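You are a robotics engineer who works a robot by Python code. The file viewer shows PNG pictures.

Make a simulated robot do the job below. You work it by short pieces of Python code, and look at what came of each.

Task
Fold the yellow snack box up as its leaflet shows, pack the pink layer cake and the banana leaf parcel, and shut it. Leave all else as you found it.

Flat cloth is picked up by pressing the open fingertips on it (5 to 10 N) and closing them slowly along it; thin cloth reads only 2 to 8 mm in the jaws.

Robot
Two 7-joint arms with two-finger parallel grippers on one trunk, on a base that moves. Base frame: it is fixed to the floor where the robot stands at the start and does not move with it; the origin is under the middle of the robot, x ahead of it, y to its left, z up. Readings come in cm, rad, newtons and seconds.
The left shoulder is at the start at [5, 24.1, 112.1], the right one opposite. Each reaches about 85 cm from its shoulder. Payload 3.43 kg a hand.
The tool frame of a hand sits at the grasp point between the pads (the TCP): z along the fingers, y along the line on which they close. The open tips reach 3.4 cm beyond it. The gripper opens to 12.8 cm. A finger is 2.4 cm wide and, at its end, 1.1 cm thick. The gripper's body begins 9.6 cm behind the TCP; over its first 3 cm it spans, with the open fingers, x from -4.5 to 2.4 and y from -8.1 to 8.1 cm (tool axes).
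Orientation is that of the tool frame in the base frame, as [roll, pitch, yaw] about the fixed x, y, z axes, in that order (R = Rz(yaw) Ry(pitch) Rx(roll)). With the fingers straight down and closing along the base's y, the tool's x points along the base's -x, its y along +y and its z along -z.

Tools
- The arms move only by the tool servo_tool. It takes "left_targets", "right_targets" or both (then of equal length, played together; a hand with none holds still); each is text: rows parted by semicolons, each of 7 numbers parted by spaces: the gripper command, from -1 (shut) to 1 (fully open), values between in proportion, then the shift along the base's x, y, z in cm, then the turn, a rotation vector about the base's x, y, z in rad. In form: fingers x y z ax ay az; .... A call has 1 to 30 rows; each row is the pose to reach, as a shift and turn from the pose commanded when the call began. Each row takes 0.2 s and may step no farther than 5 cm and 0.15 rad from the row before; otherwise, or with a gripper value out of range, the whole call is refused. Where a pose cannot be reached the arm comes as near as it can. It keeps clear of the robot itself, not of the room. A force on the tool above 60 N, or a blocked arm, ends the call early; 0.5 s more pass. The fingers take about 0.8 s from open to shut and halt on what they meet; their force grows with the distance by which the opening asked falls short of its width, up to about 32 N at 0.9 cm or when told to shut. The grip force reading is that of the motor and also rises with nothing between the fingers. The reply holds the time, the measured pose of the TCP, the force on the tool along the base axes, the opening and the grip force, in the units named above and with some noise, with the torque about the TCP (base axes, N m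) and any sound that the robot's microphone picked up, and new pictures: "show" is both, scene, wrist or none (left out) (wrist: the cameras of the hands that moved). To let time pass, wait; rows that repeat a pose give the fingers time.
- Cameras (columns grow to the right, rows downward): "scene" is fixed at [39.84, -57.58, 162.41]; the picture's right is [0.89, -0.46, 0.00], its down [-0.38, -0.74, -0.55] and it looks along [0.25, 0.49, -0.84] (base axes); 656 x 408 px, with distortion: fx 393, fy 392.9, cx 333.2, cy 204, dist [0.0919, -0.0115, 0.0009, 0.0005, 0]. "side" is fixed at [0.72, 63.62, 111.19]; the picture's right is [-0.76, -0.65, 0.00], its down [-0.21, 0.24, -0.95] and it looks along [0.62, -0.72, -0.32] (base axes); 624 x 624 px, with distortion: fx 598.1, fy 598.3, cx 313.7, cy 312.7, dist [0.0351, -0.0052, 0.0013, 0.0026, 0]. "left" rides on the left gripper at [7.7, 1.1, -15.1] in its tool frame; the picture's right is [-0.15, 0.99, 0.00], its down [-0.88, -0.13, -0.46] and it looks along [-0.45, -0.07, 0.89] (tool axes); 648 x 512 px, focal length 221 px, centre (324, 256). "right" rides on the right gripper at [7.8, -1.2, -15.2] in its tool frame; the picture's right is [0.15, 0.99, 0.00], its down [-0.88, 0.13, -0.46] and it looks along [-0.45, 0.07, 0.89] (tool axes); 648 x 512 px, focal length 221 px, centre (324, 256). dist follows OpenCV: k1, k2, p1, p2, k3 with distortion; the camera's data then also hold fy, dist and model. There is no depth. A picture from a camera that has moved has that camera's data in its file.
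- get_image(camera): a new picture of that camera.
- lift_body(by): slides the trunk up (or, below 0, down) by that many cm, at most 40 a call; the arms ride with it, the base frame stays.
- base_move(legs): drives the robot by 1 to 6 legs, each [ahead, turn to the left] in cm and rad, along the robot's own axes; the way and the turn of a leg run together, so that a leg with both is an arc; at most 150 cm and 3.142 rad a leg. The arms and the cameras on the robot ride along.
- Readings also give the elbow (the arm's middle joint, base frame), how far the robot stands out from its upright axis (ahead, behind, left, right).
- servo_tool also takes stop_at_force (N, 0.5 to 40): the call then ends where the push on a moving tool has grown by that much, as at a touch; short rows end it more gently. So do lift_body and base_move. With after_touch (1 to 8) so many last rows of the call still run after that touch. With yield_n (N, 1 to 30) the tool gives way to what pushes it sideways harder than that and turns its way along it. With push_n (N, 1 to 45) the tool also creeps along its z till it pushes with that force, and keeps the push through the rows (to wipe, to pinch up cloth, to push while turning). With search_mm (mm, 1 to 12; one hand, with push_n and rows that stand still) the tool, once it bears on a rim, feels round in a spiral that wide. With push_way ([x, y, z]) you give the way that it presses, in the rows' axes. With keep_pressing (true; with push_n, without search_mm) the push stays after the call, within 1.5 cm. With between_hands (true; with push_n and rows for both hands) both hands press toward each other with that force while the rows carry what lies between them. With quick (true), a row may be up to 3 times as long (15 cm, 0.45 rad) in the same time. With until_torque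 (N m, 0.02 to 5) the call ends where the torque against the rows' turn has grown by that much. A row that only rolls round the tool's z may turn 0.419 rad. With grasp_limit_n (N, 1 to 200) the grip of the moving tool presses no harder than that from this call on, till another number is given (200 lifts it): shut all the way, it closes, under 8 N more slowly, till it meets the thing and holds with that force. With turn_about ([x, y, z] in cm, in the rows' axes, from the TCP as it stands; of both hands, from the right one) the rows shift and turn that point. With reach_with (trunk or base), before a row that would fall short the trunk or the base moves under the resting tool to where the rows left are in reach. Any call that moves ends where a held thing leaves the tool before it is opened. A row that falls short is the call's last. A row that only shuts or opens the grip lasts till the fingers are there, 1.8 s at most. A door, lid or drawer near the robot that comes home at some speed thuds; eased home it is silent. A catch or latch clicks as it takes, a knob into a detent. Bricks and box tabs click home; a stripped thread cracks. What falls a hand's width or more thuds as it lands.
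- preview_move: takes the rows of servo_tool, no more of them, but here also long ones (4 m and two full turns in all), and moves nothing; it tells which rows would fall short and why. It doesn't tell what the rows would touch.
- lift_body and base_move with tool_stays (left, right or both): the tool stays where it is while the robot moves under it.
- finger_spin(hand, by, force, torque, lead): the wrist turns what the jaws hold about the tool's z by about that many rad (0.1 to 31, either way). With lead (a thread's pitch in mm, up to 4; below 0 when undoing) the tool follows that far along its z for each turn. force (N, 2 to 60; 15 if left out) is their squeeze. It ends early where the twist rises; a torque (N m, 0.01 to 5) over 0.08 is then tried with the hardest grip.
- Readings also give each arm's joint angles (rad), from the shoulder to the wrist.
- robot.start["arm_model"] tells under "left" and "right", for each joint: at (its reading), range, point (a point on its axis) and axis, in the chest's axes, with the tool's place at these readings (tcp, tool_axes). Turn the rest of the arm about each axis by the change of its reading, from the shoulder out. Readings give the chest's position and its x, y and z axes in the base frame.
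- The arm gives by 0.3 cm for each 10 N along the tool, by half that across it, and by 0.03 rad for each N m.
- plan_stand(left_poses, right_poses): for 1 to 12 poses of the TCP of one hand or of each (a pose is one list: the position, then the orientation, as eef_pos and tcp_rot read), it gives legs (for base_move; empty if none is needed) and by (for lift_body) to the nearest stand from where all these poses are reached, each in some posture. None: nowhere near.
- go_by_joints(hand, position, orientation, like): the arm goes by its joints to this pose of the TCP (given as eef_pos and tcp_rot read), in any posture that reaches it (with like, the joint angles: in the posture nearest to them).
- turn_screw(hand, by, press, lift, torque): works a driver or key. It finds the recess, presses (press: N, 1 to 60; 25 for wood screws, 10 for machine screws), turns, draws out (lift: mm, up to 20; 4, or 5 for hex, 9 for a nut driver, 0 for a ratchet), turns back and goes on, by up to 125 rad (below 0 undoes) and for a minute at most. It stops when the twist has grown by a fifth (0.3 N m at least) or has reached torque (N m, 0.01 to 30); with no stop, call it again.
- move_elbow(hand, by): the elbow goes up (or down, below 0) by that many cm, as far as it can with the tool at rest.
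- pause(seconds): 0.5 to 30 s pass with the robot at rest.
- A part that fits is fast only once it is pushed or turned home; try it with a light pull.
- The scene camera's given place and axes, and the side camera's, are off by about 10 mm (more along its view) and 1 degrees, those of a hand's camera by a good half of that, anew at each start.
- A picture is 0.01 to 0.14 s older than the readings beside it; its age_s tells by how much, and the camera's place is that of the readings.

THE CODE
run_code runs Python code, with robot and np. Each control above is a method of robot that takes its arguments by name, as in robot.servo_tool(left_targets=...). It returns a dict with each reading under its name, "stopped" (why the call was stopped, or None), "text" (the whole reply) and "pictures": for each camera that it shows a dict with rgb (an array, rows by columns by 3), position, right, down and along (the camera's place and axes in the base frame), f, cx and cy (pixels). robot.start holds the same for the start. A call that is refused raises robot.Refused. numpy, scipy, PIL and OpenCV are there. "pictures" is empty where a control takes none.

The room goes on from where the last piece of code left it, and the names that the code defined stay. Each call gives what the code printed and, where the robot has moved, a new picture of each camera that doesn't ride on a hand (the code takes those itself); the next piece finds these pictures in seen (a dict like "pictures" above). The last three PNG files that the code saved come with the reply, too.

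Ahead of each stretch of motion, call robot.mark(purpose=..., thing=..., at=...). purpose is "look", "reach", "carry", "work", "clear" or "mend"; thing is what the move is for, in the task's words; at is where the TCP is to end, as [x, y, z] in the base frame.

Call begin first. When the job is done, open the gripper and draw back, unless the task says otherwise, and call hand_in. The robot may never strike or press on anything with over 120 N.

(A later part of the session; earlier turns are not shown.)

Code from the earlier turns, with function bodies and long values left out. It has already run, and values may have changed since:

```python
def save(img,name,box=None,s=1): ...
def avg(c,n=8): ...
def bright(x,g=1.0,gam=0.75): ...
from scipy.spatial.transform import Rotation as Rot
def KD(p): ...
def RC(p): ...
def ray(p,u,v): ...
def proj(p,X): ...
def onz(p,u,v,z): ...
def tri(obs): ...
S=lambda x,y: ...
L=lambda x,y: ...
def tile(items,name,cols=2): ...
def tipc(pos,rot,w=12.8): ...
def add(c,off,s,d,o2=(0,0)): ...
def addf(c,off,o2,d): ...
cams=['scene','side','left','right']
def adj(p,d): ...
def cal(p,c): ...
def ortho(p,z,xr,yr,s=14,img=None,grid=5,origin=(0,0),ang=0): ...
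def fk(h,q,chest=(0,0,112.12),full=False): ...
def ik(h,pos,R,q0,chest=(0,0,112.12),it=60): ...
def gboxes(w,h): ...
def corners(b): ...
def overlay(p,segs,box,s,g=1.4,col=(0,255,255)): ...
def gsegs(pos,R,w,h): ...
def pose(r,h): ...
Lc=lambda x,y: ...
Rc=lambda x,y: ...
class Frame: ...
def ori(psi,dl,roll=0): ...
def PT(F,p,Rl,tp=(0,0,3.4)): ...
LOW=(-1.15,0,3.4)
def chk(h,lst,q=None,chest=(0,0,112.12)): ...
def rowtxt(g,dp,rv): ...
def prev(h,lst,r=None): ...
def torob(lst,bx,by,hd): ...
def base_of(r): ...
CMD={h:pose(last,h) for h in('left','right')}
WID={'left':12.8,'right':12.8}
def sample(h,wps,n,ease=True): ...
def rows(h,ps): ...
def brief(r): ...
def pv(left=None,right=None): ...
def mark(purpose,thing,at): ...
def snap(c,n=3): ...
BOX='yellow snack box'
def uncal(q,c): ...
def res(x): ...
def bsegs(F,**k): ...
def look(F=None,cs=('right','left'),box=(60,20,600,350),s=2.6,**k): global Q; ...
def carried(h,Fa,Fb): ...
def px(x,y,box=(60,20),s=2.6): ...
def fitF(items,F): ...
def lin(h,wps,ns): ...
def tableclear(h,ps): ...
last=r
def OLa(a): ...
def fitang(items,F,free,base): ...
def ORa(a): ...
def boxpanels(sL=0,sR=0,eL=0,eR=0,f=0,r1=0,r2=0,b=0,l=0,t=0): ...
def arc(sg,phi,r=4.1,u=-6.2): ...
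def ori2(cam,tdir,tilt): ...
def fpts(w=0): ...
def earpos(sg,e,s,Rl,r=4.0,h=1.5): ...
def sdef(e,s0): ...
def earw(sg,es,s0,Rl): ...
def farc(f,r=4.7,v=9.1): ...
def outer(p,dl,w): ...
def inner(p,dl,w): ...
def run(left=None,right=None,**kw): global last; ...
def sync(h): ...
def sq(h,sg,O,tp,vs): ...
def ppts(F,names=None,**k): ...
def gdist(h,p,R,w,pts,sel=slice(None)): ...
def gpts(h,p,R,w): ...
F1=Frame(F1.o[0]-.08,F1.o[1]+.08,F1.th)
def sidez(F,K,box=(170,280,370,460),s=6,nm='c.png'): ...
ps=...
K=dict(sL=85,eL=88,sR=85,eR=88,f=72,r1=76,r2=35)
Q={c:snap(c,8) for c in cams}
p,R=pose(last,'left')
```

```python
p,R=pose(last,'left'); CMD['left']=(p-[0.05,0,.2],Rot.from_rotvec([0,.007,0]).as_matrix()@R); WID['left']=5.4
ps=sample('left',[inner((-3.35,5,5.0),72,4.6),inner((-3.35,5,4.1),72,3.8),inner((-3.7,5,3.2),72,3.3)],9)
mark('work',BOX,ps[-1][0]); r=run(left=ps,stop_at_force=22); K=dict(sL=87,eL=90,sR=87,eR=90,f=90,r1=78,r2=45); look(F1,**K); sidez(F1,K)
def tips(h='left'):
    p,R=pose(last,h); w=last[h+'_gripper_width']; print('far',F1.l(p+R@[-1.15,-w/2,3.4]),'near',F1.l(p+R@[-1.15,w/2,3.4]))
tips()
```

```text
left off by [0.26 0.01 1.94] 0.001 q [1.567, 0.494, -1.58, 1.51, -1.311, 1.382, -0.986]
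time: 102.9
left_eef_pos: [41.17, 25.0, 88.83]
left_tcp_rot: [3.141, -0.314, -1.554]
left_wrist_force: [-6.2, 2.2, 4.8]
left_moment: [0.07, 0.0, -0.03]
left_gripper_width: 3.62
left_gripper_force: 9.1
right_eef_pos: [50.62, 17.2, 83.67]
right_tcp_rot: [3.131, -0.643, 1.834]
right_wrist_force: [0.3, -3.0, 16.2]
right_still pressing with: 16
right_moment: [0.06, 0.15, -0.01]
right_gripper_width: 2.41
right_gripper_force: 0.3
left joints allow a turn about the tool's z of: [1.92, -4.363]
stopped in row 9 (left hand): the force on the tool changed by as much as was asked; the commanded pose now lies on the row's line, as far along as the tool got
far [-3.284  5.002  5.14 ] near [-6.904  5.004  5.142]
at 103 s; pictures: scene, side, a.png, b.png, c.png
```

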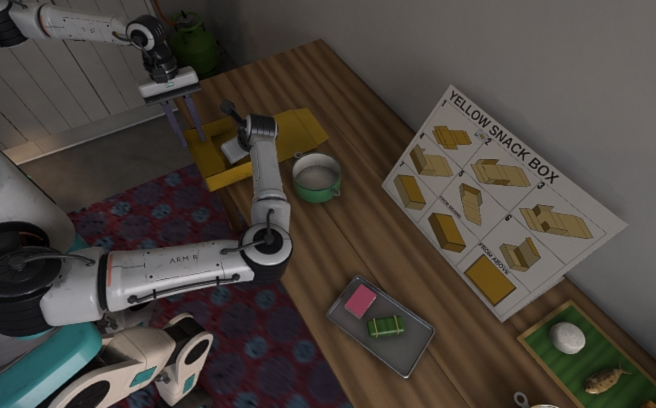

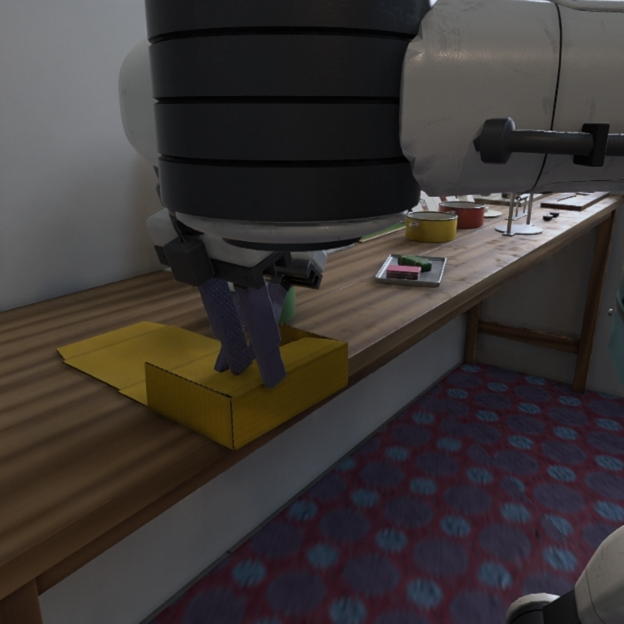

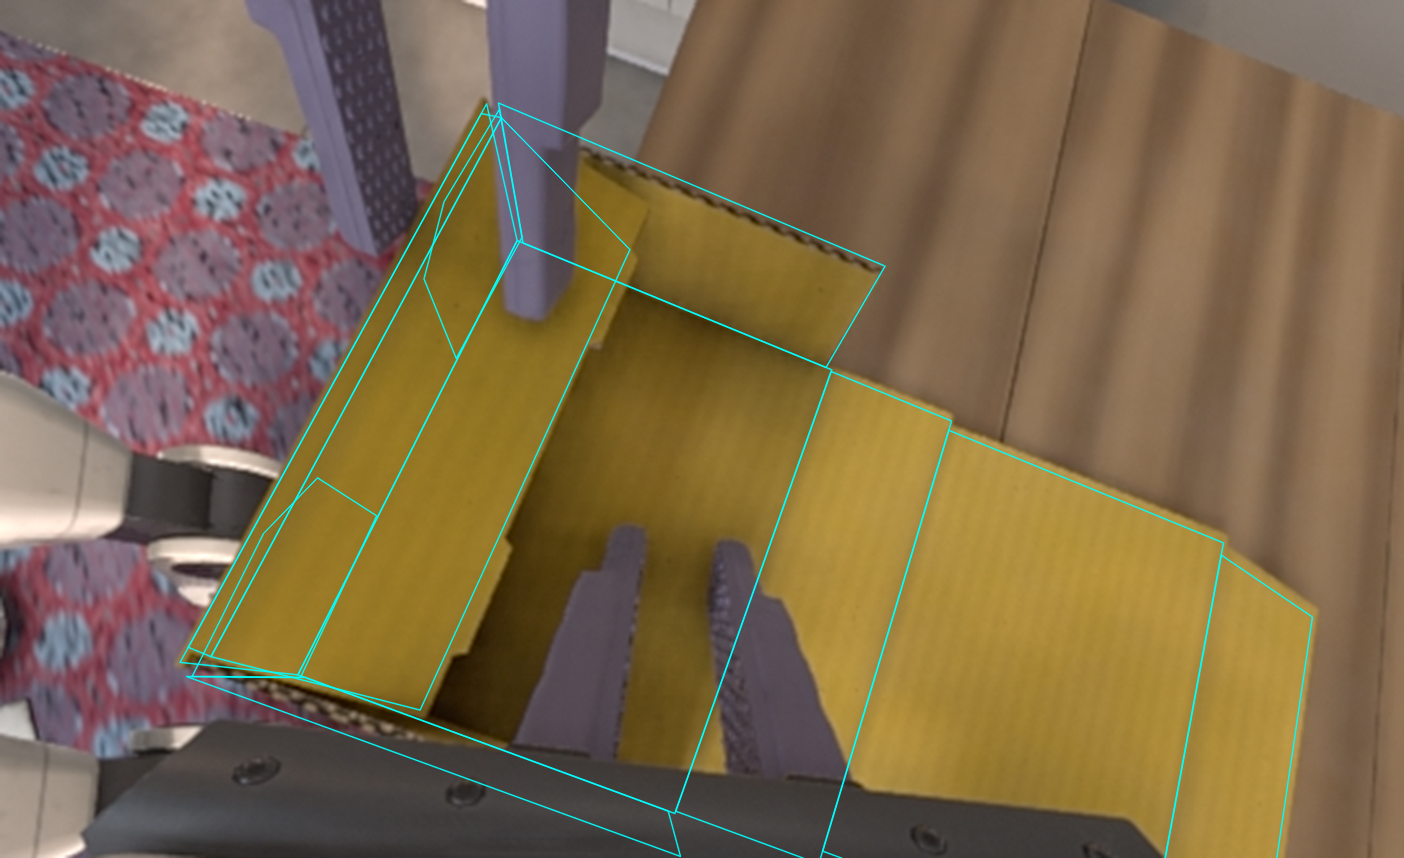

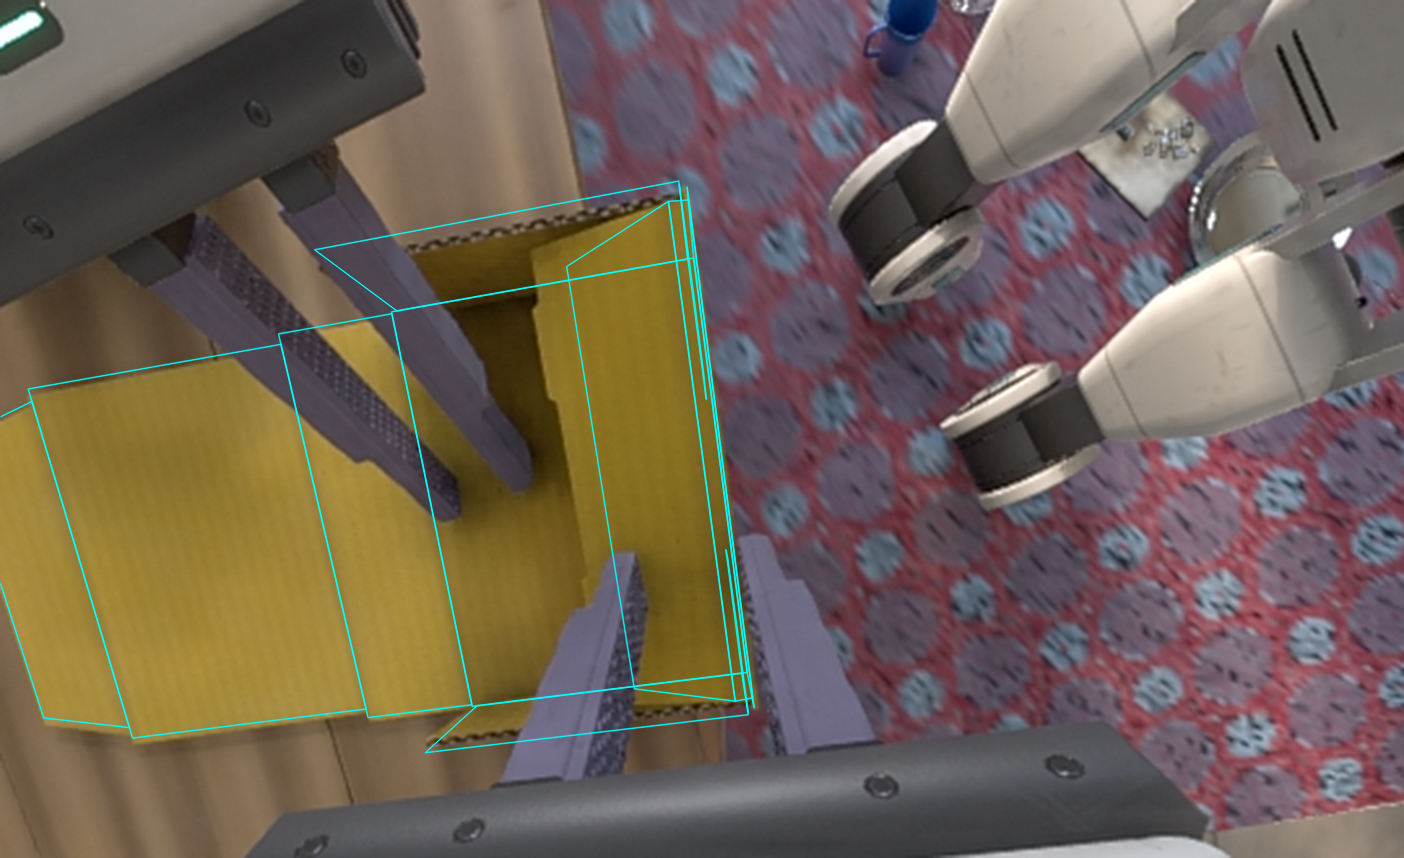

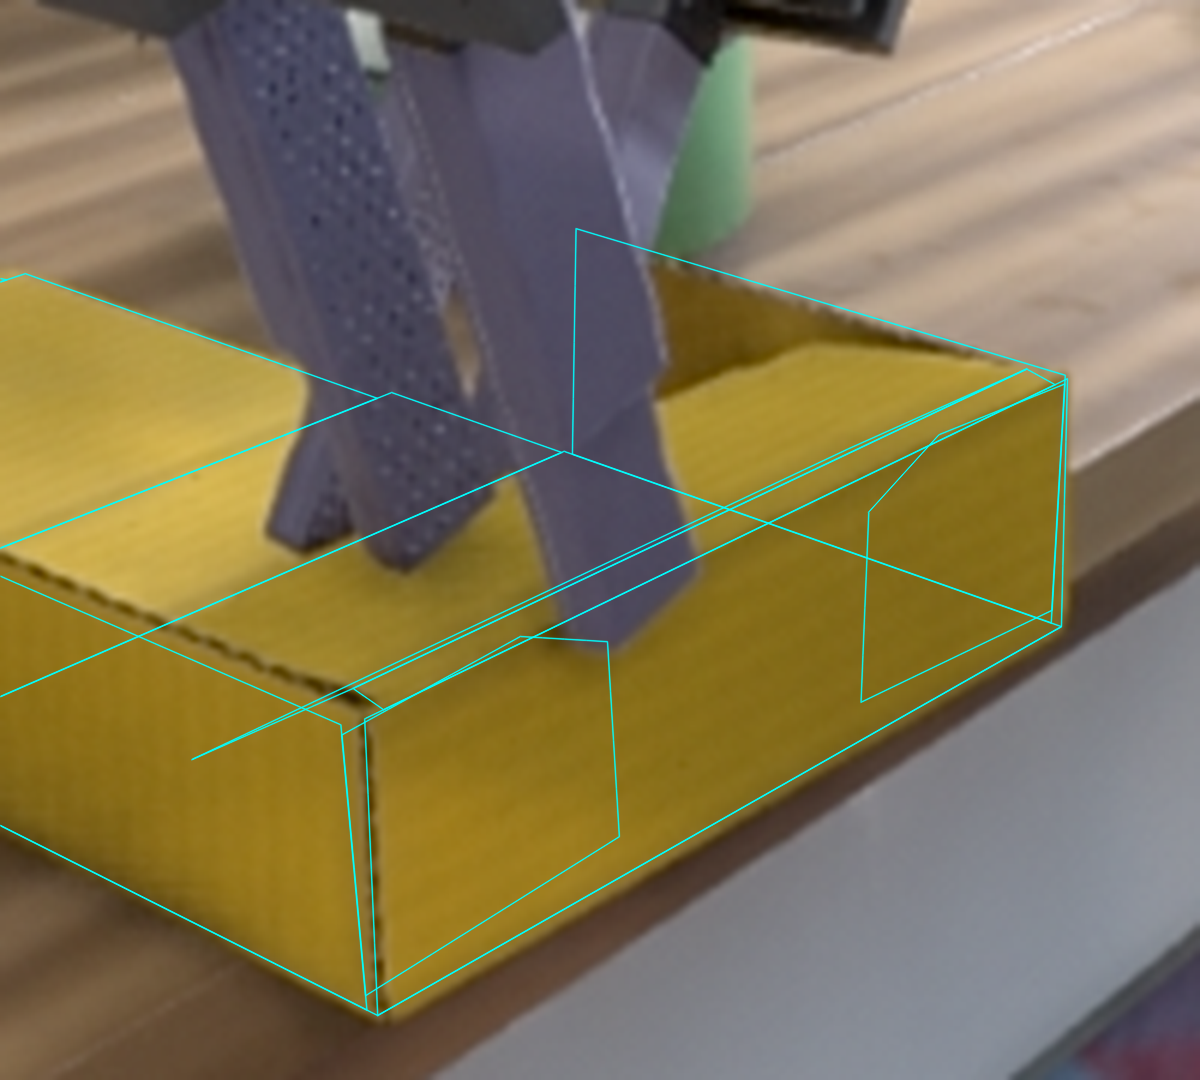

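```python
Q={c:snap(c,10) for c in cams}
fitang([('right',(428,716),'inner',3),('right',(648,205),'inner',2),('left',(531,251),'inner',3),('right',(183,664),'front',3),('left',(686,190),'front',3),('left',(752,703),'front',2),('left',(429,741),'sL',2),('right',(880,270),'sL',2),('left',(668,199),'sR',3)],F1,['f','r1','r2','sL','sR'],dict(f=90,r1=80,r2=25,sL=90,sR=90))
tile([(bright(Q['side']['rgb'],2),(205,375,265,435),11),(bright(Q['right']['rgb'],1.8,.6),(115,250,175,310),11),(bright(Q['left']['rgb'],1.8,.6),(270,75,330,135),11),(bright(Q['left']['rgb'],1.8,.6),(300,260,360,320),11)],'a.png')
save(bright(Q['scene']['rgb'],2.5,.6),'b.png',(175,115,255,200),13)
save(bright(Q['right']['rgb'],2.5,.5),'c.png',(190,80,340,310),5)
```

```text
{'f': np.float64(90.7), 'r1': np.float64(65.0), 'r2': np.float64(35.1), 'sL': np.float64(90.5), 'sR': np.float64(92.6)} res [-2.4  1.6  1.9  2.2  0.3 -1.9 -0.1 -0.2 -0.3 -1.   0.1  1.9 -2.1  1.7  0.9  1.5  5.  -0.6]
at 103 s; pictures: a.png, b.png, c.png
```

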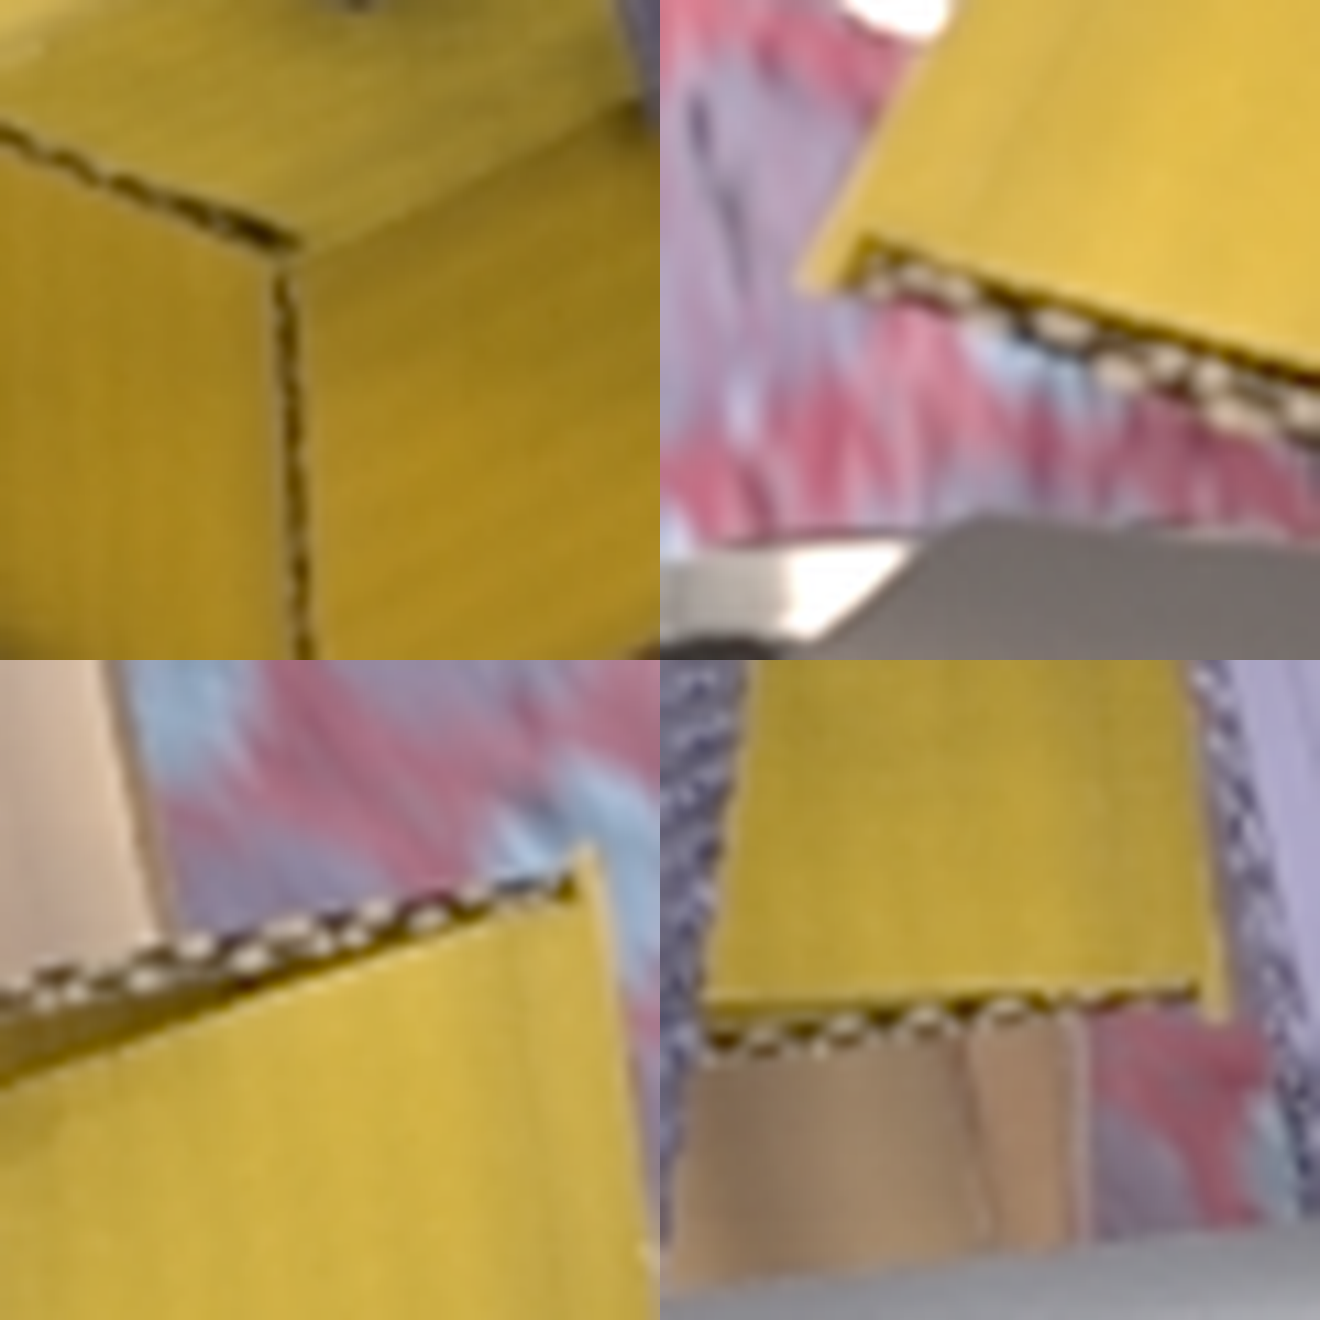

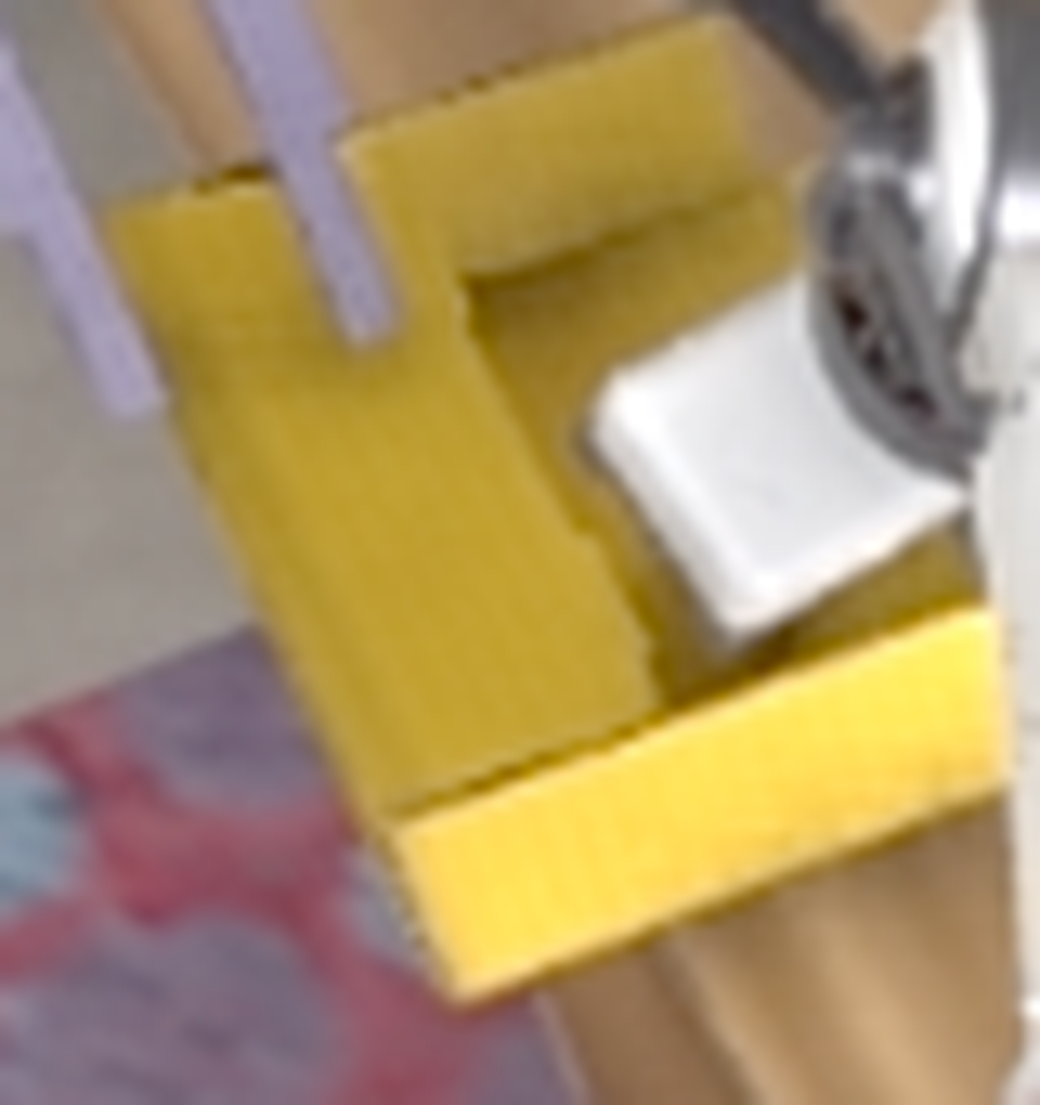

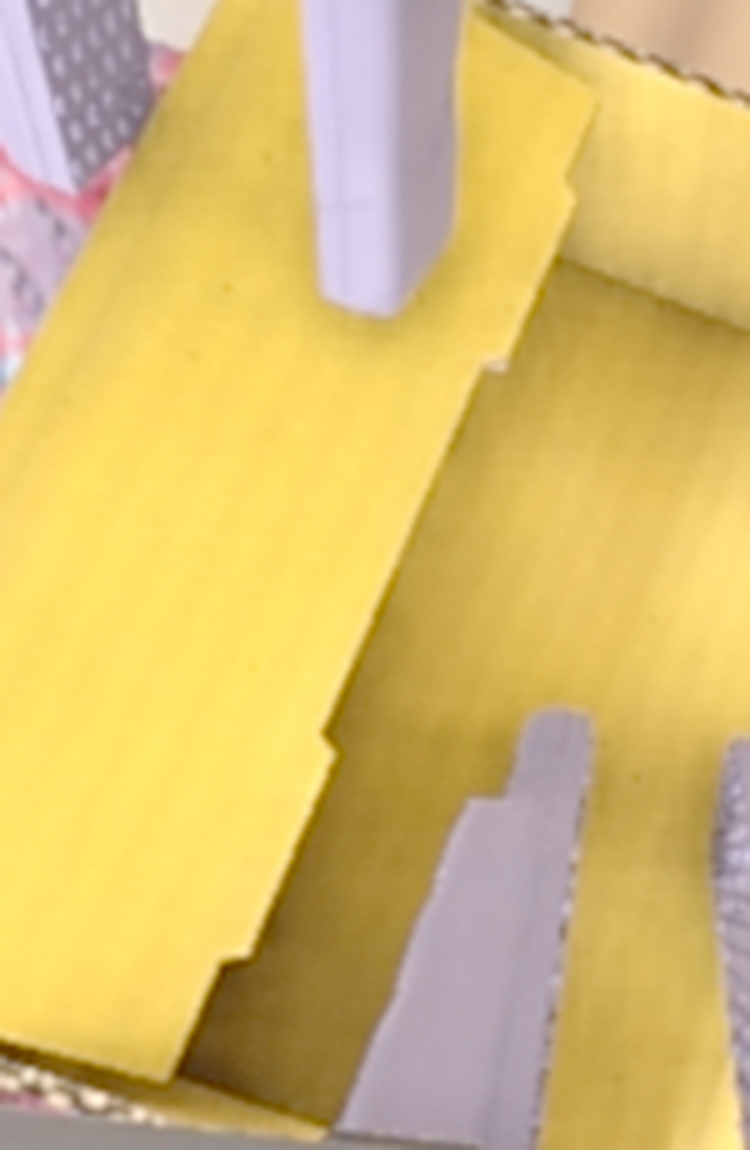

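```python
p,R=pose(last,'left'); CMD['left']=(p+[0.2,-0.05,-.3],R); WID['left']=3.6
ps=lin('left',[[inner((-2.0,5,4.7),72,5.7)],[inner((-2.05,5,3.7),72,5.7),inner((-2.3,5,2.5),72,5.4)]],[5,7])
mark('work',BOX,ps[-1][0]); r=run(left=ps,stop_at_force=26); K=dict(sL=90,eL=90,sR=90,eR=90,f=90,r1=90,r2=25); look(F1,**K); sidez(F1,K); tips()
```

```text
left off by [ 0.09 -0.1   0.13] 0.004 q [1.524, 0.492, -1.595, 1.504, -1.344, 1.342, -0.998]
time: 107.3
left_eef_pos: [41.35, 24.9, 86.32]
left_tcp_rot: [-3.139, -0.317, -1.552]
left_wrist_force: [0.2, 0.3, 1.0]
left_moment: [0.01, -0.05, 0.0]
left_gripper_width: 5.34
left_gripper_force: 0.1
right_eef_pos: [50.65, 17.21, 83.67]
right_tcp_rot: [3.133, -0.646, 1.831]
right_wrist_force: [-2.0, -1.6, 16.1]
right_still pressing with: 16
right_moment: [0.11, 0.17, 0.01]
right_gripper_width: 2.41
right_gripper_force: 0.1
left joints allow a turn about the tool's z of: [1.92, -4.363]
far [-2.235  4.896  2.638] near [-7.575  4.883  2.624]
at 107 s; pictures: scene, side, a.png, b.png, c.png
```

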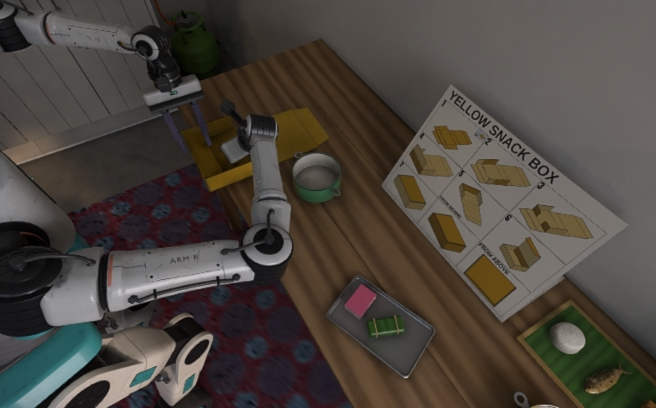

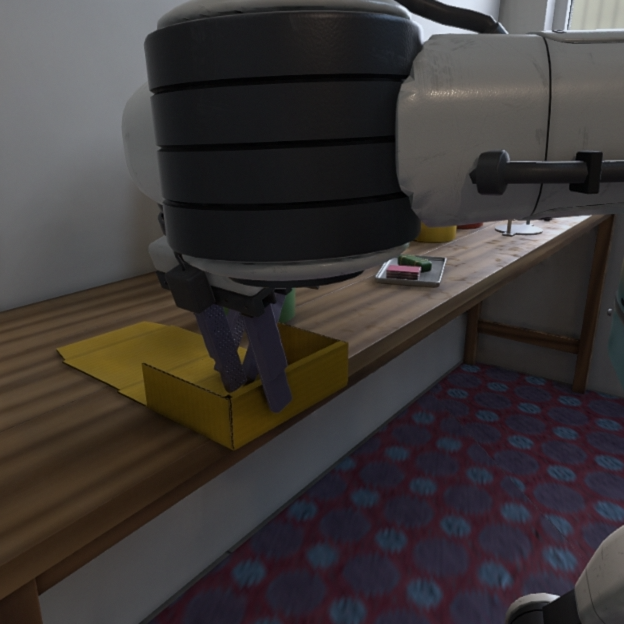

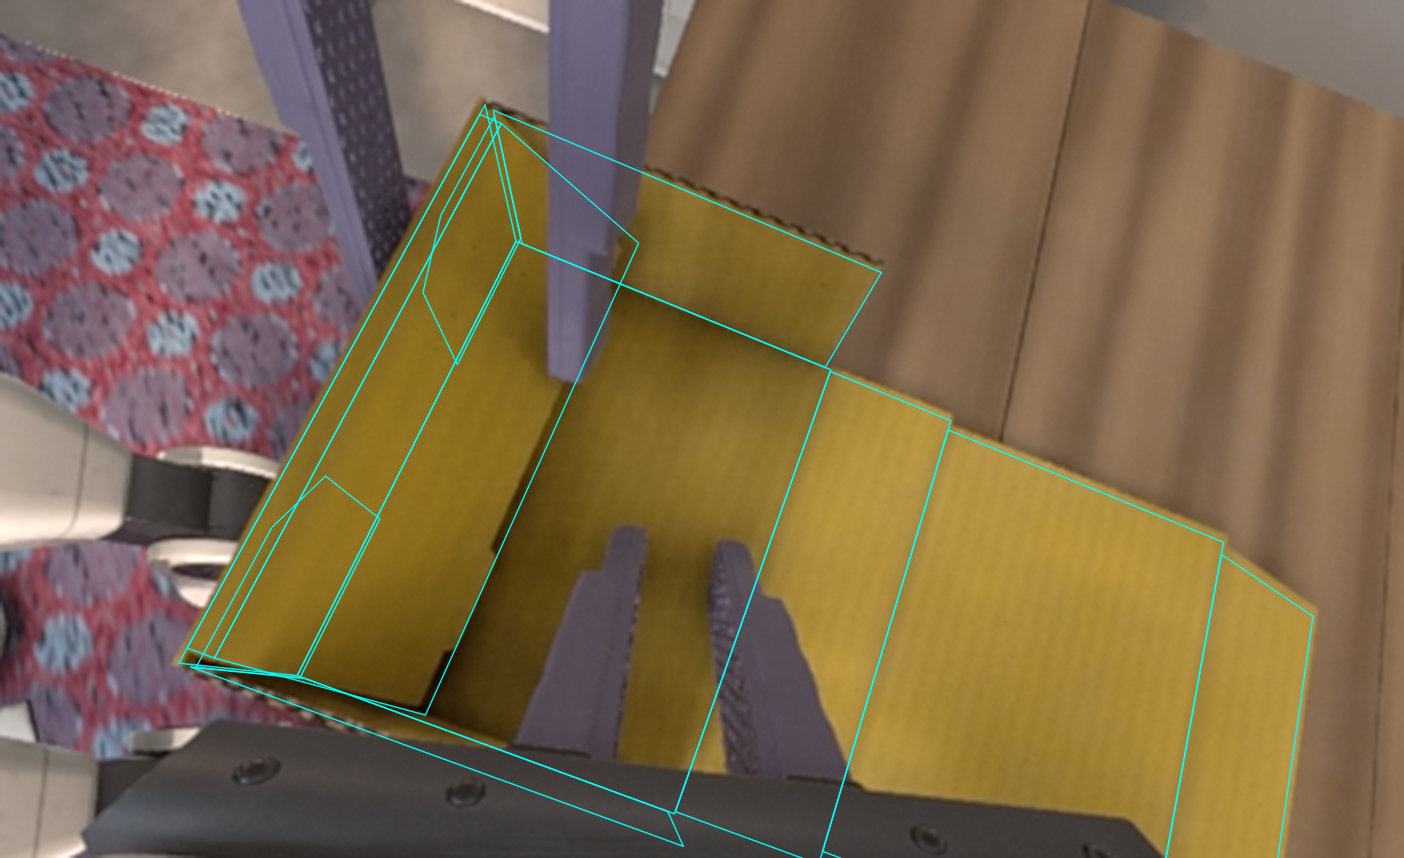

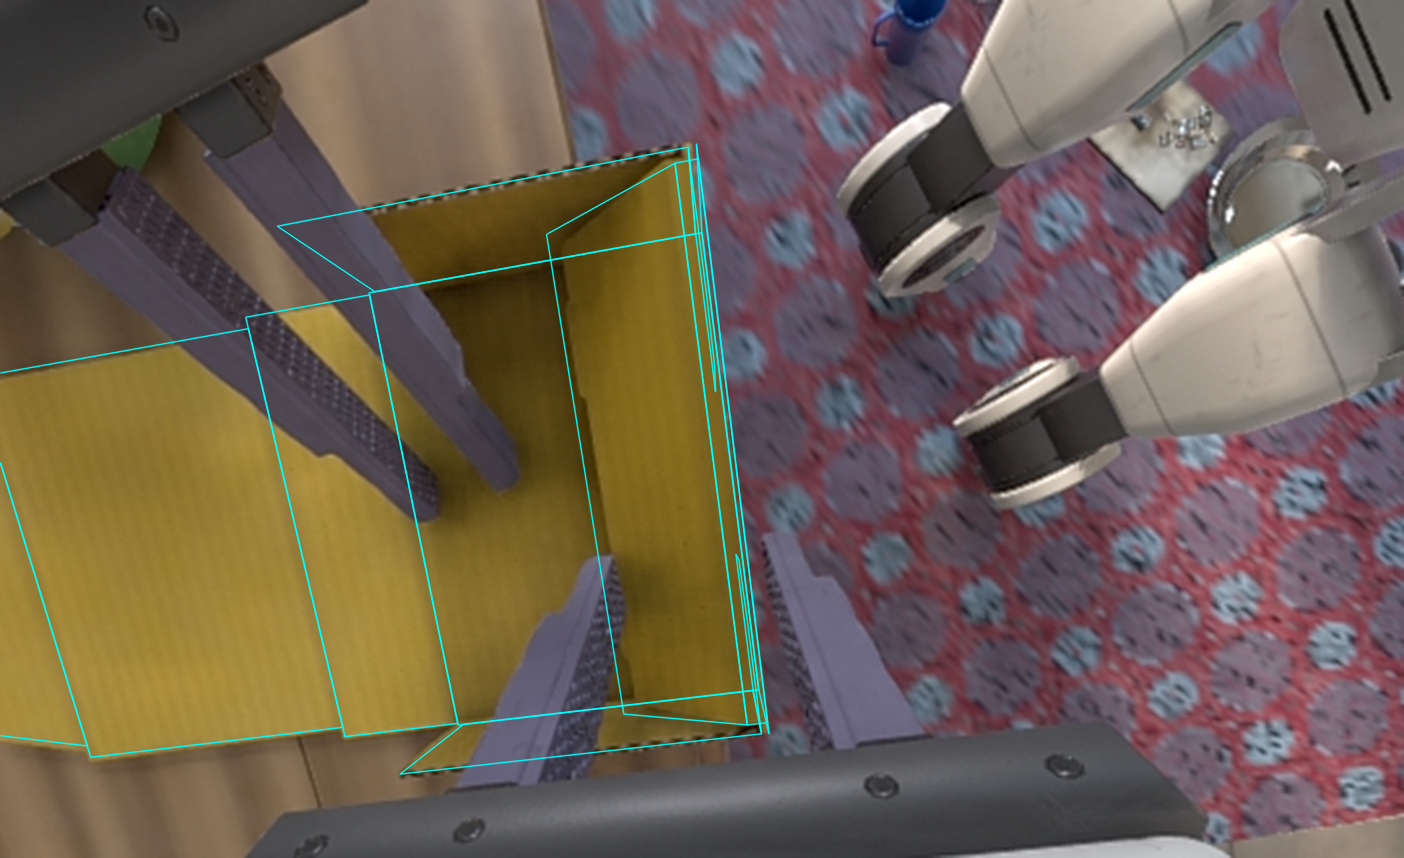

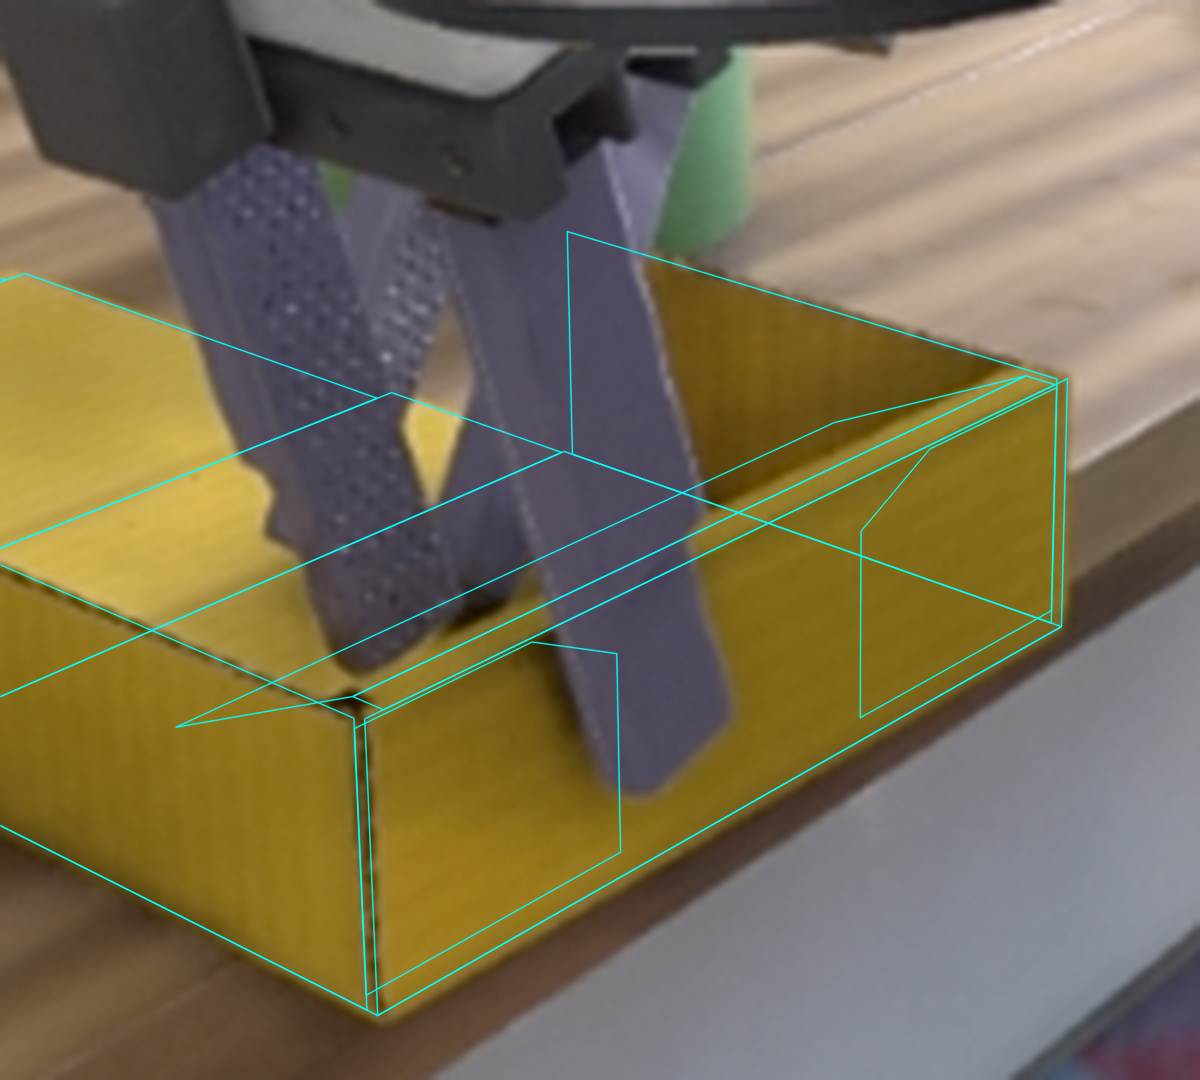

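```python
def ctrw(u,h_,w,v=5): return (*PT(F1,(u,v,h_),ori(-90,72),LOW),w)
ps=sample('left',[inner((-3.1,5,1.75),72,4.0),inner((-4.15,5,1.15),72,2.85),inner((-5.3,5,0.95),72,1.65),ctrw(-6.5,0.95,0.3)],11)
mark('work',BOX,ps[-1][0]); r=run(left=ps+ps[-1:],stop_at_force=22); K=dict(sL=90,eL=90,sR=90,eR=90,f=90,r1=90,r2=90); look(F1,**K); sidez(F1,K); tips()
```

```text
left off by [ 0.24 -0.04  0.66] 0.029 q [1.504, 0.539, -1.604, 1.587, -1.382, 1.297, -0.976]
time: 110.0
left_eef_pos: [40.0, 24.93, 85.3]
left_tcp_rot: [-3.111, -0.317, -1.567]
left_wrist_force: [2.5, 0.3, 12.3]
left_moment: [0.11, -0.63, -0.04]
left_gripper_width: 1.71
left_gripper_force: 27.5
right_eef_pos: [50.68, 17.29, 83.78]
right_tcp_rot: [3.128, -0.647, 1.832]
right_wrist_force: [1.6, -1.4, 16.4]
right_still pressing with: 16
right_moment: [0.1, 0.13, -0.04]
right_gripper_width: 2.41
right_gripper_force: 0.0
left joints allow a turn about the tool's z of: [1.92, -4.363]
far [-5.304  4.938  1.637] near [-7.013  4.945  1.588]
at 110 s; pictures: scene, side, a.png, b.png, c.png
```

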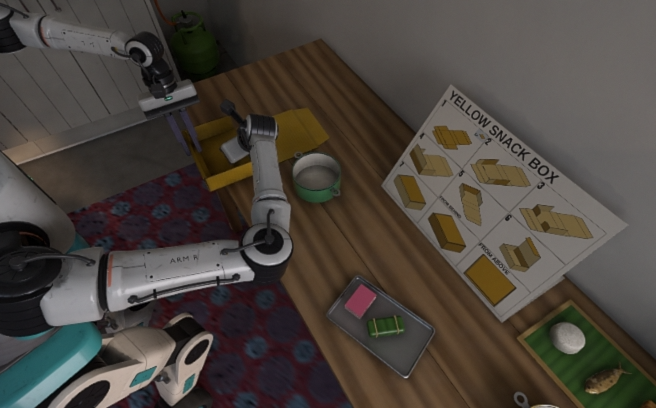

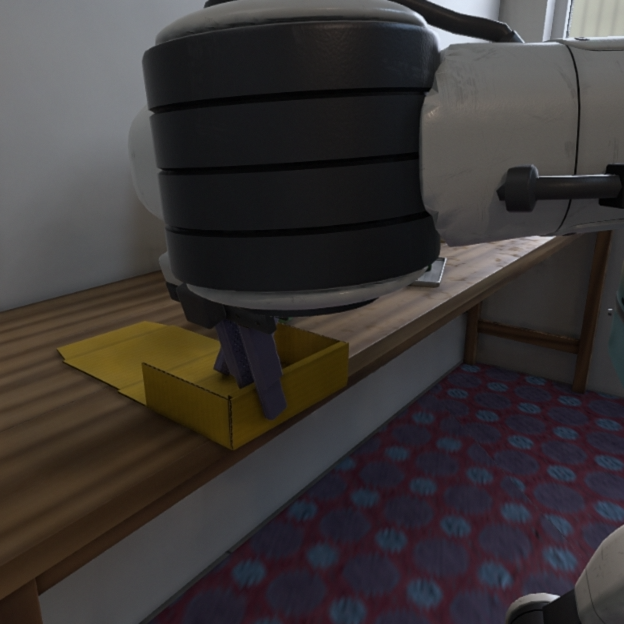

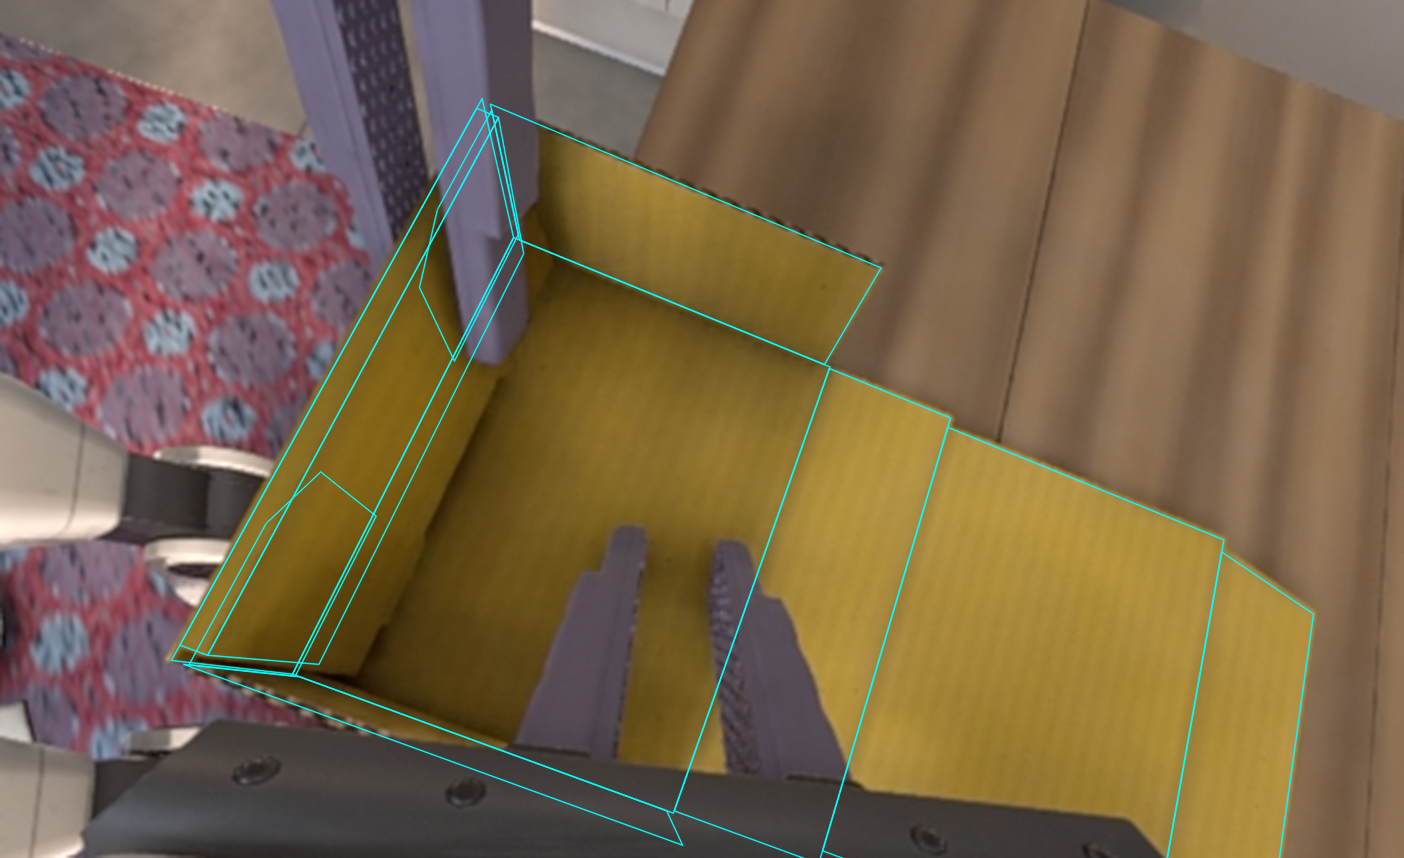

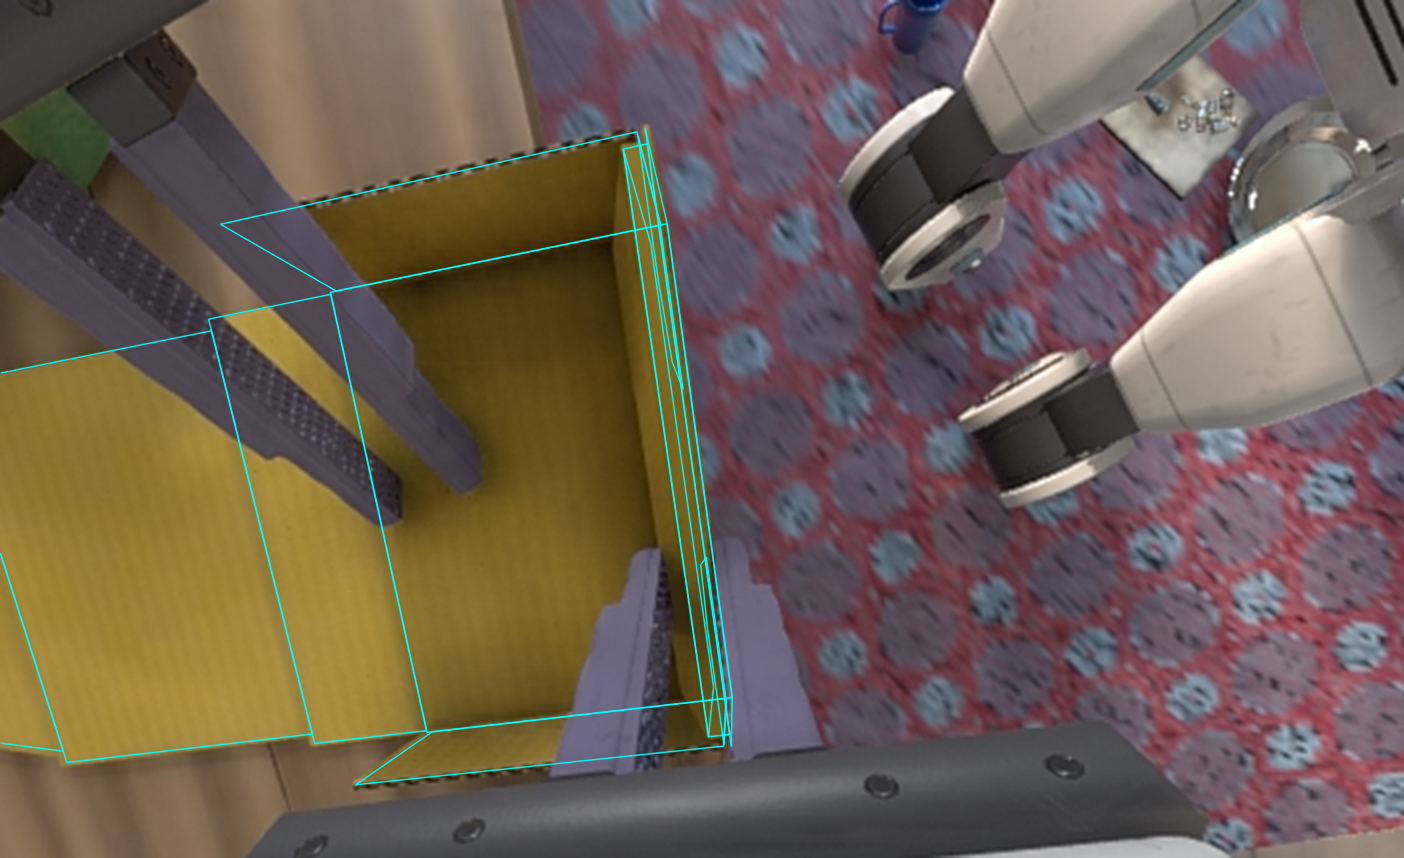

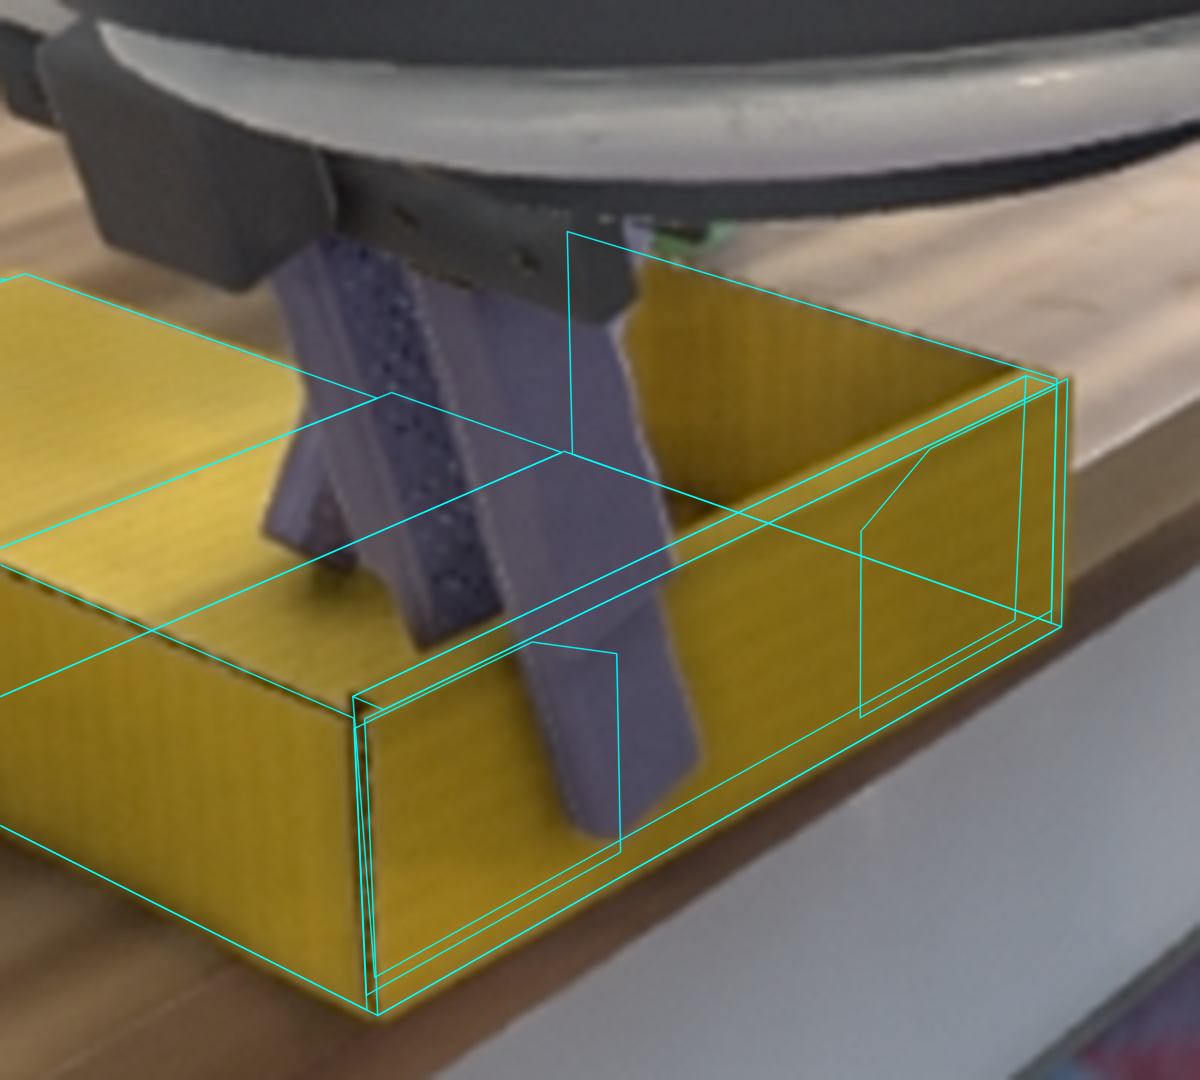

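```python
def pinch(u,h_,w,ty=0,v=5): return (*PT(F1,(u,v,h_),Rot.from_rotvec([0,ty,0]).as_matrix()@ori(-90,72),LOW),w)
ps=sample('left',[pinch(-6.55,1.75,0,-0.08)],5)
mark('work',BOX,ps[-1][0]); r=run(left=ps); look(F1,**K); tips()
```

```text
left off by [ 0.06 -0.18 -0.15] 0.009 q [1.506, 0.579, -1.606, 1.663, -1.424, 1.257, -0.932]
time: 112.2
left_eef_pos: [39.49, 24.79, 85.28]
left_tcp_rot: [-3.065, -0.313, -1.572]
left_wrist_force: [2.8, 0.8, -0.5]
left_moment: [-0.05, 0.18, 0.24]
left_gripper_width: 1.08
left_gripper_force: 28.4
right_eef_pos: [50.66, 17.31, 83.78]
right_tcp_rot: [3.132, -0.645, 1.833]
right_wrist_force: [-1.2, -1.0, 15.6]
right_still pressing with: 16
right_moment: [0.09, 0.16, 0.05]
right_gripper_width: 2.41
right_gripper_force: 0.1
left joints allow a turn about the tool's z of: [1.92, -4.014]
far [-5.976  4.827  1.64 ] near [-7.053  4.821  1.561]
at 112 s; pictures: scene, side, a.png, b.png
```

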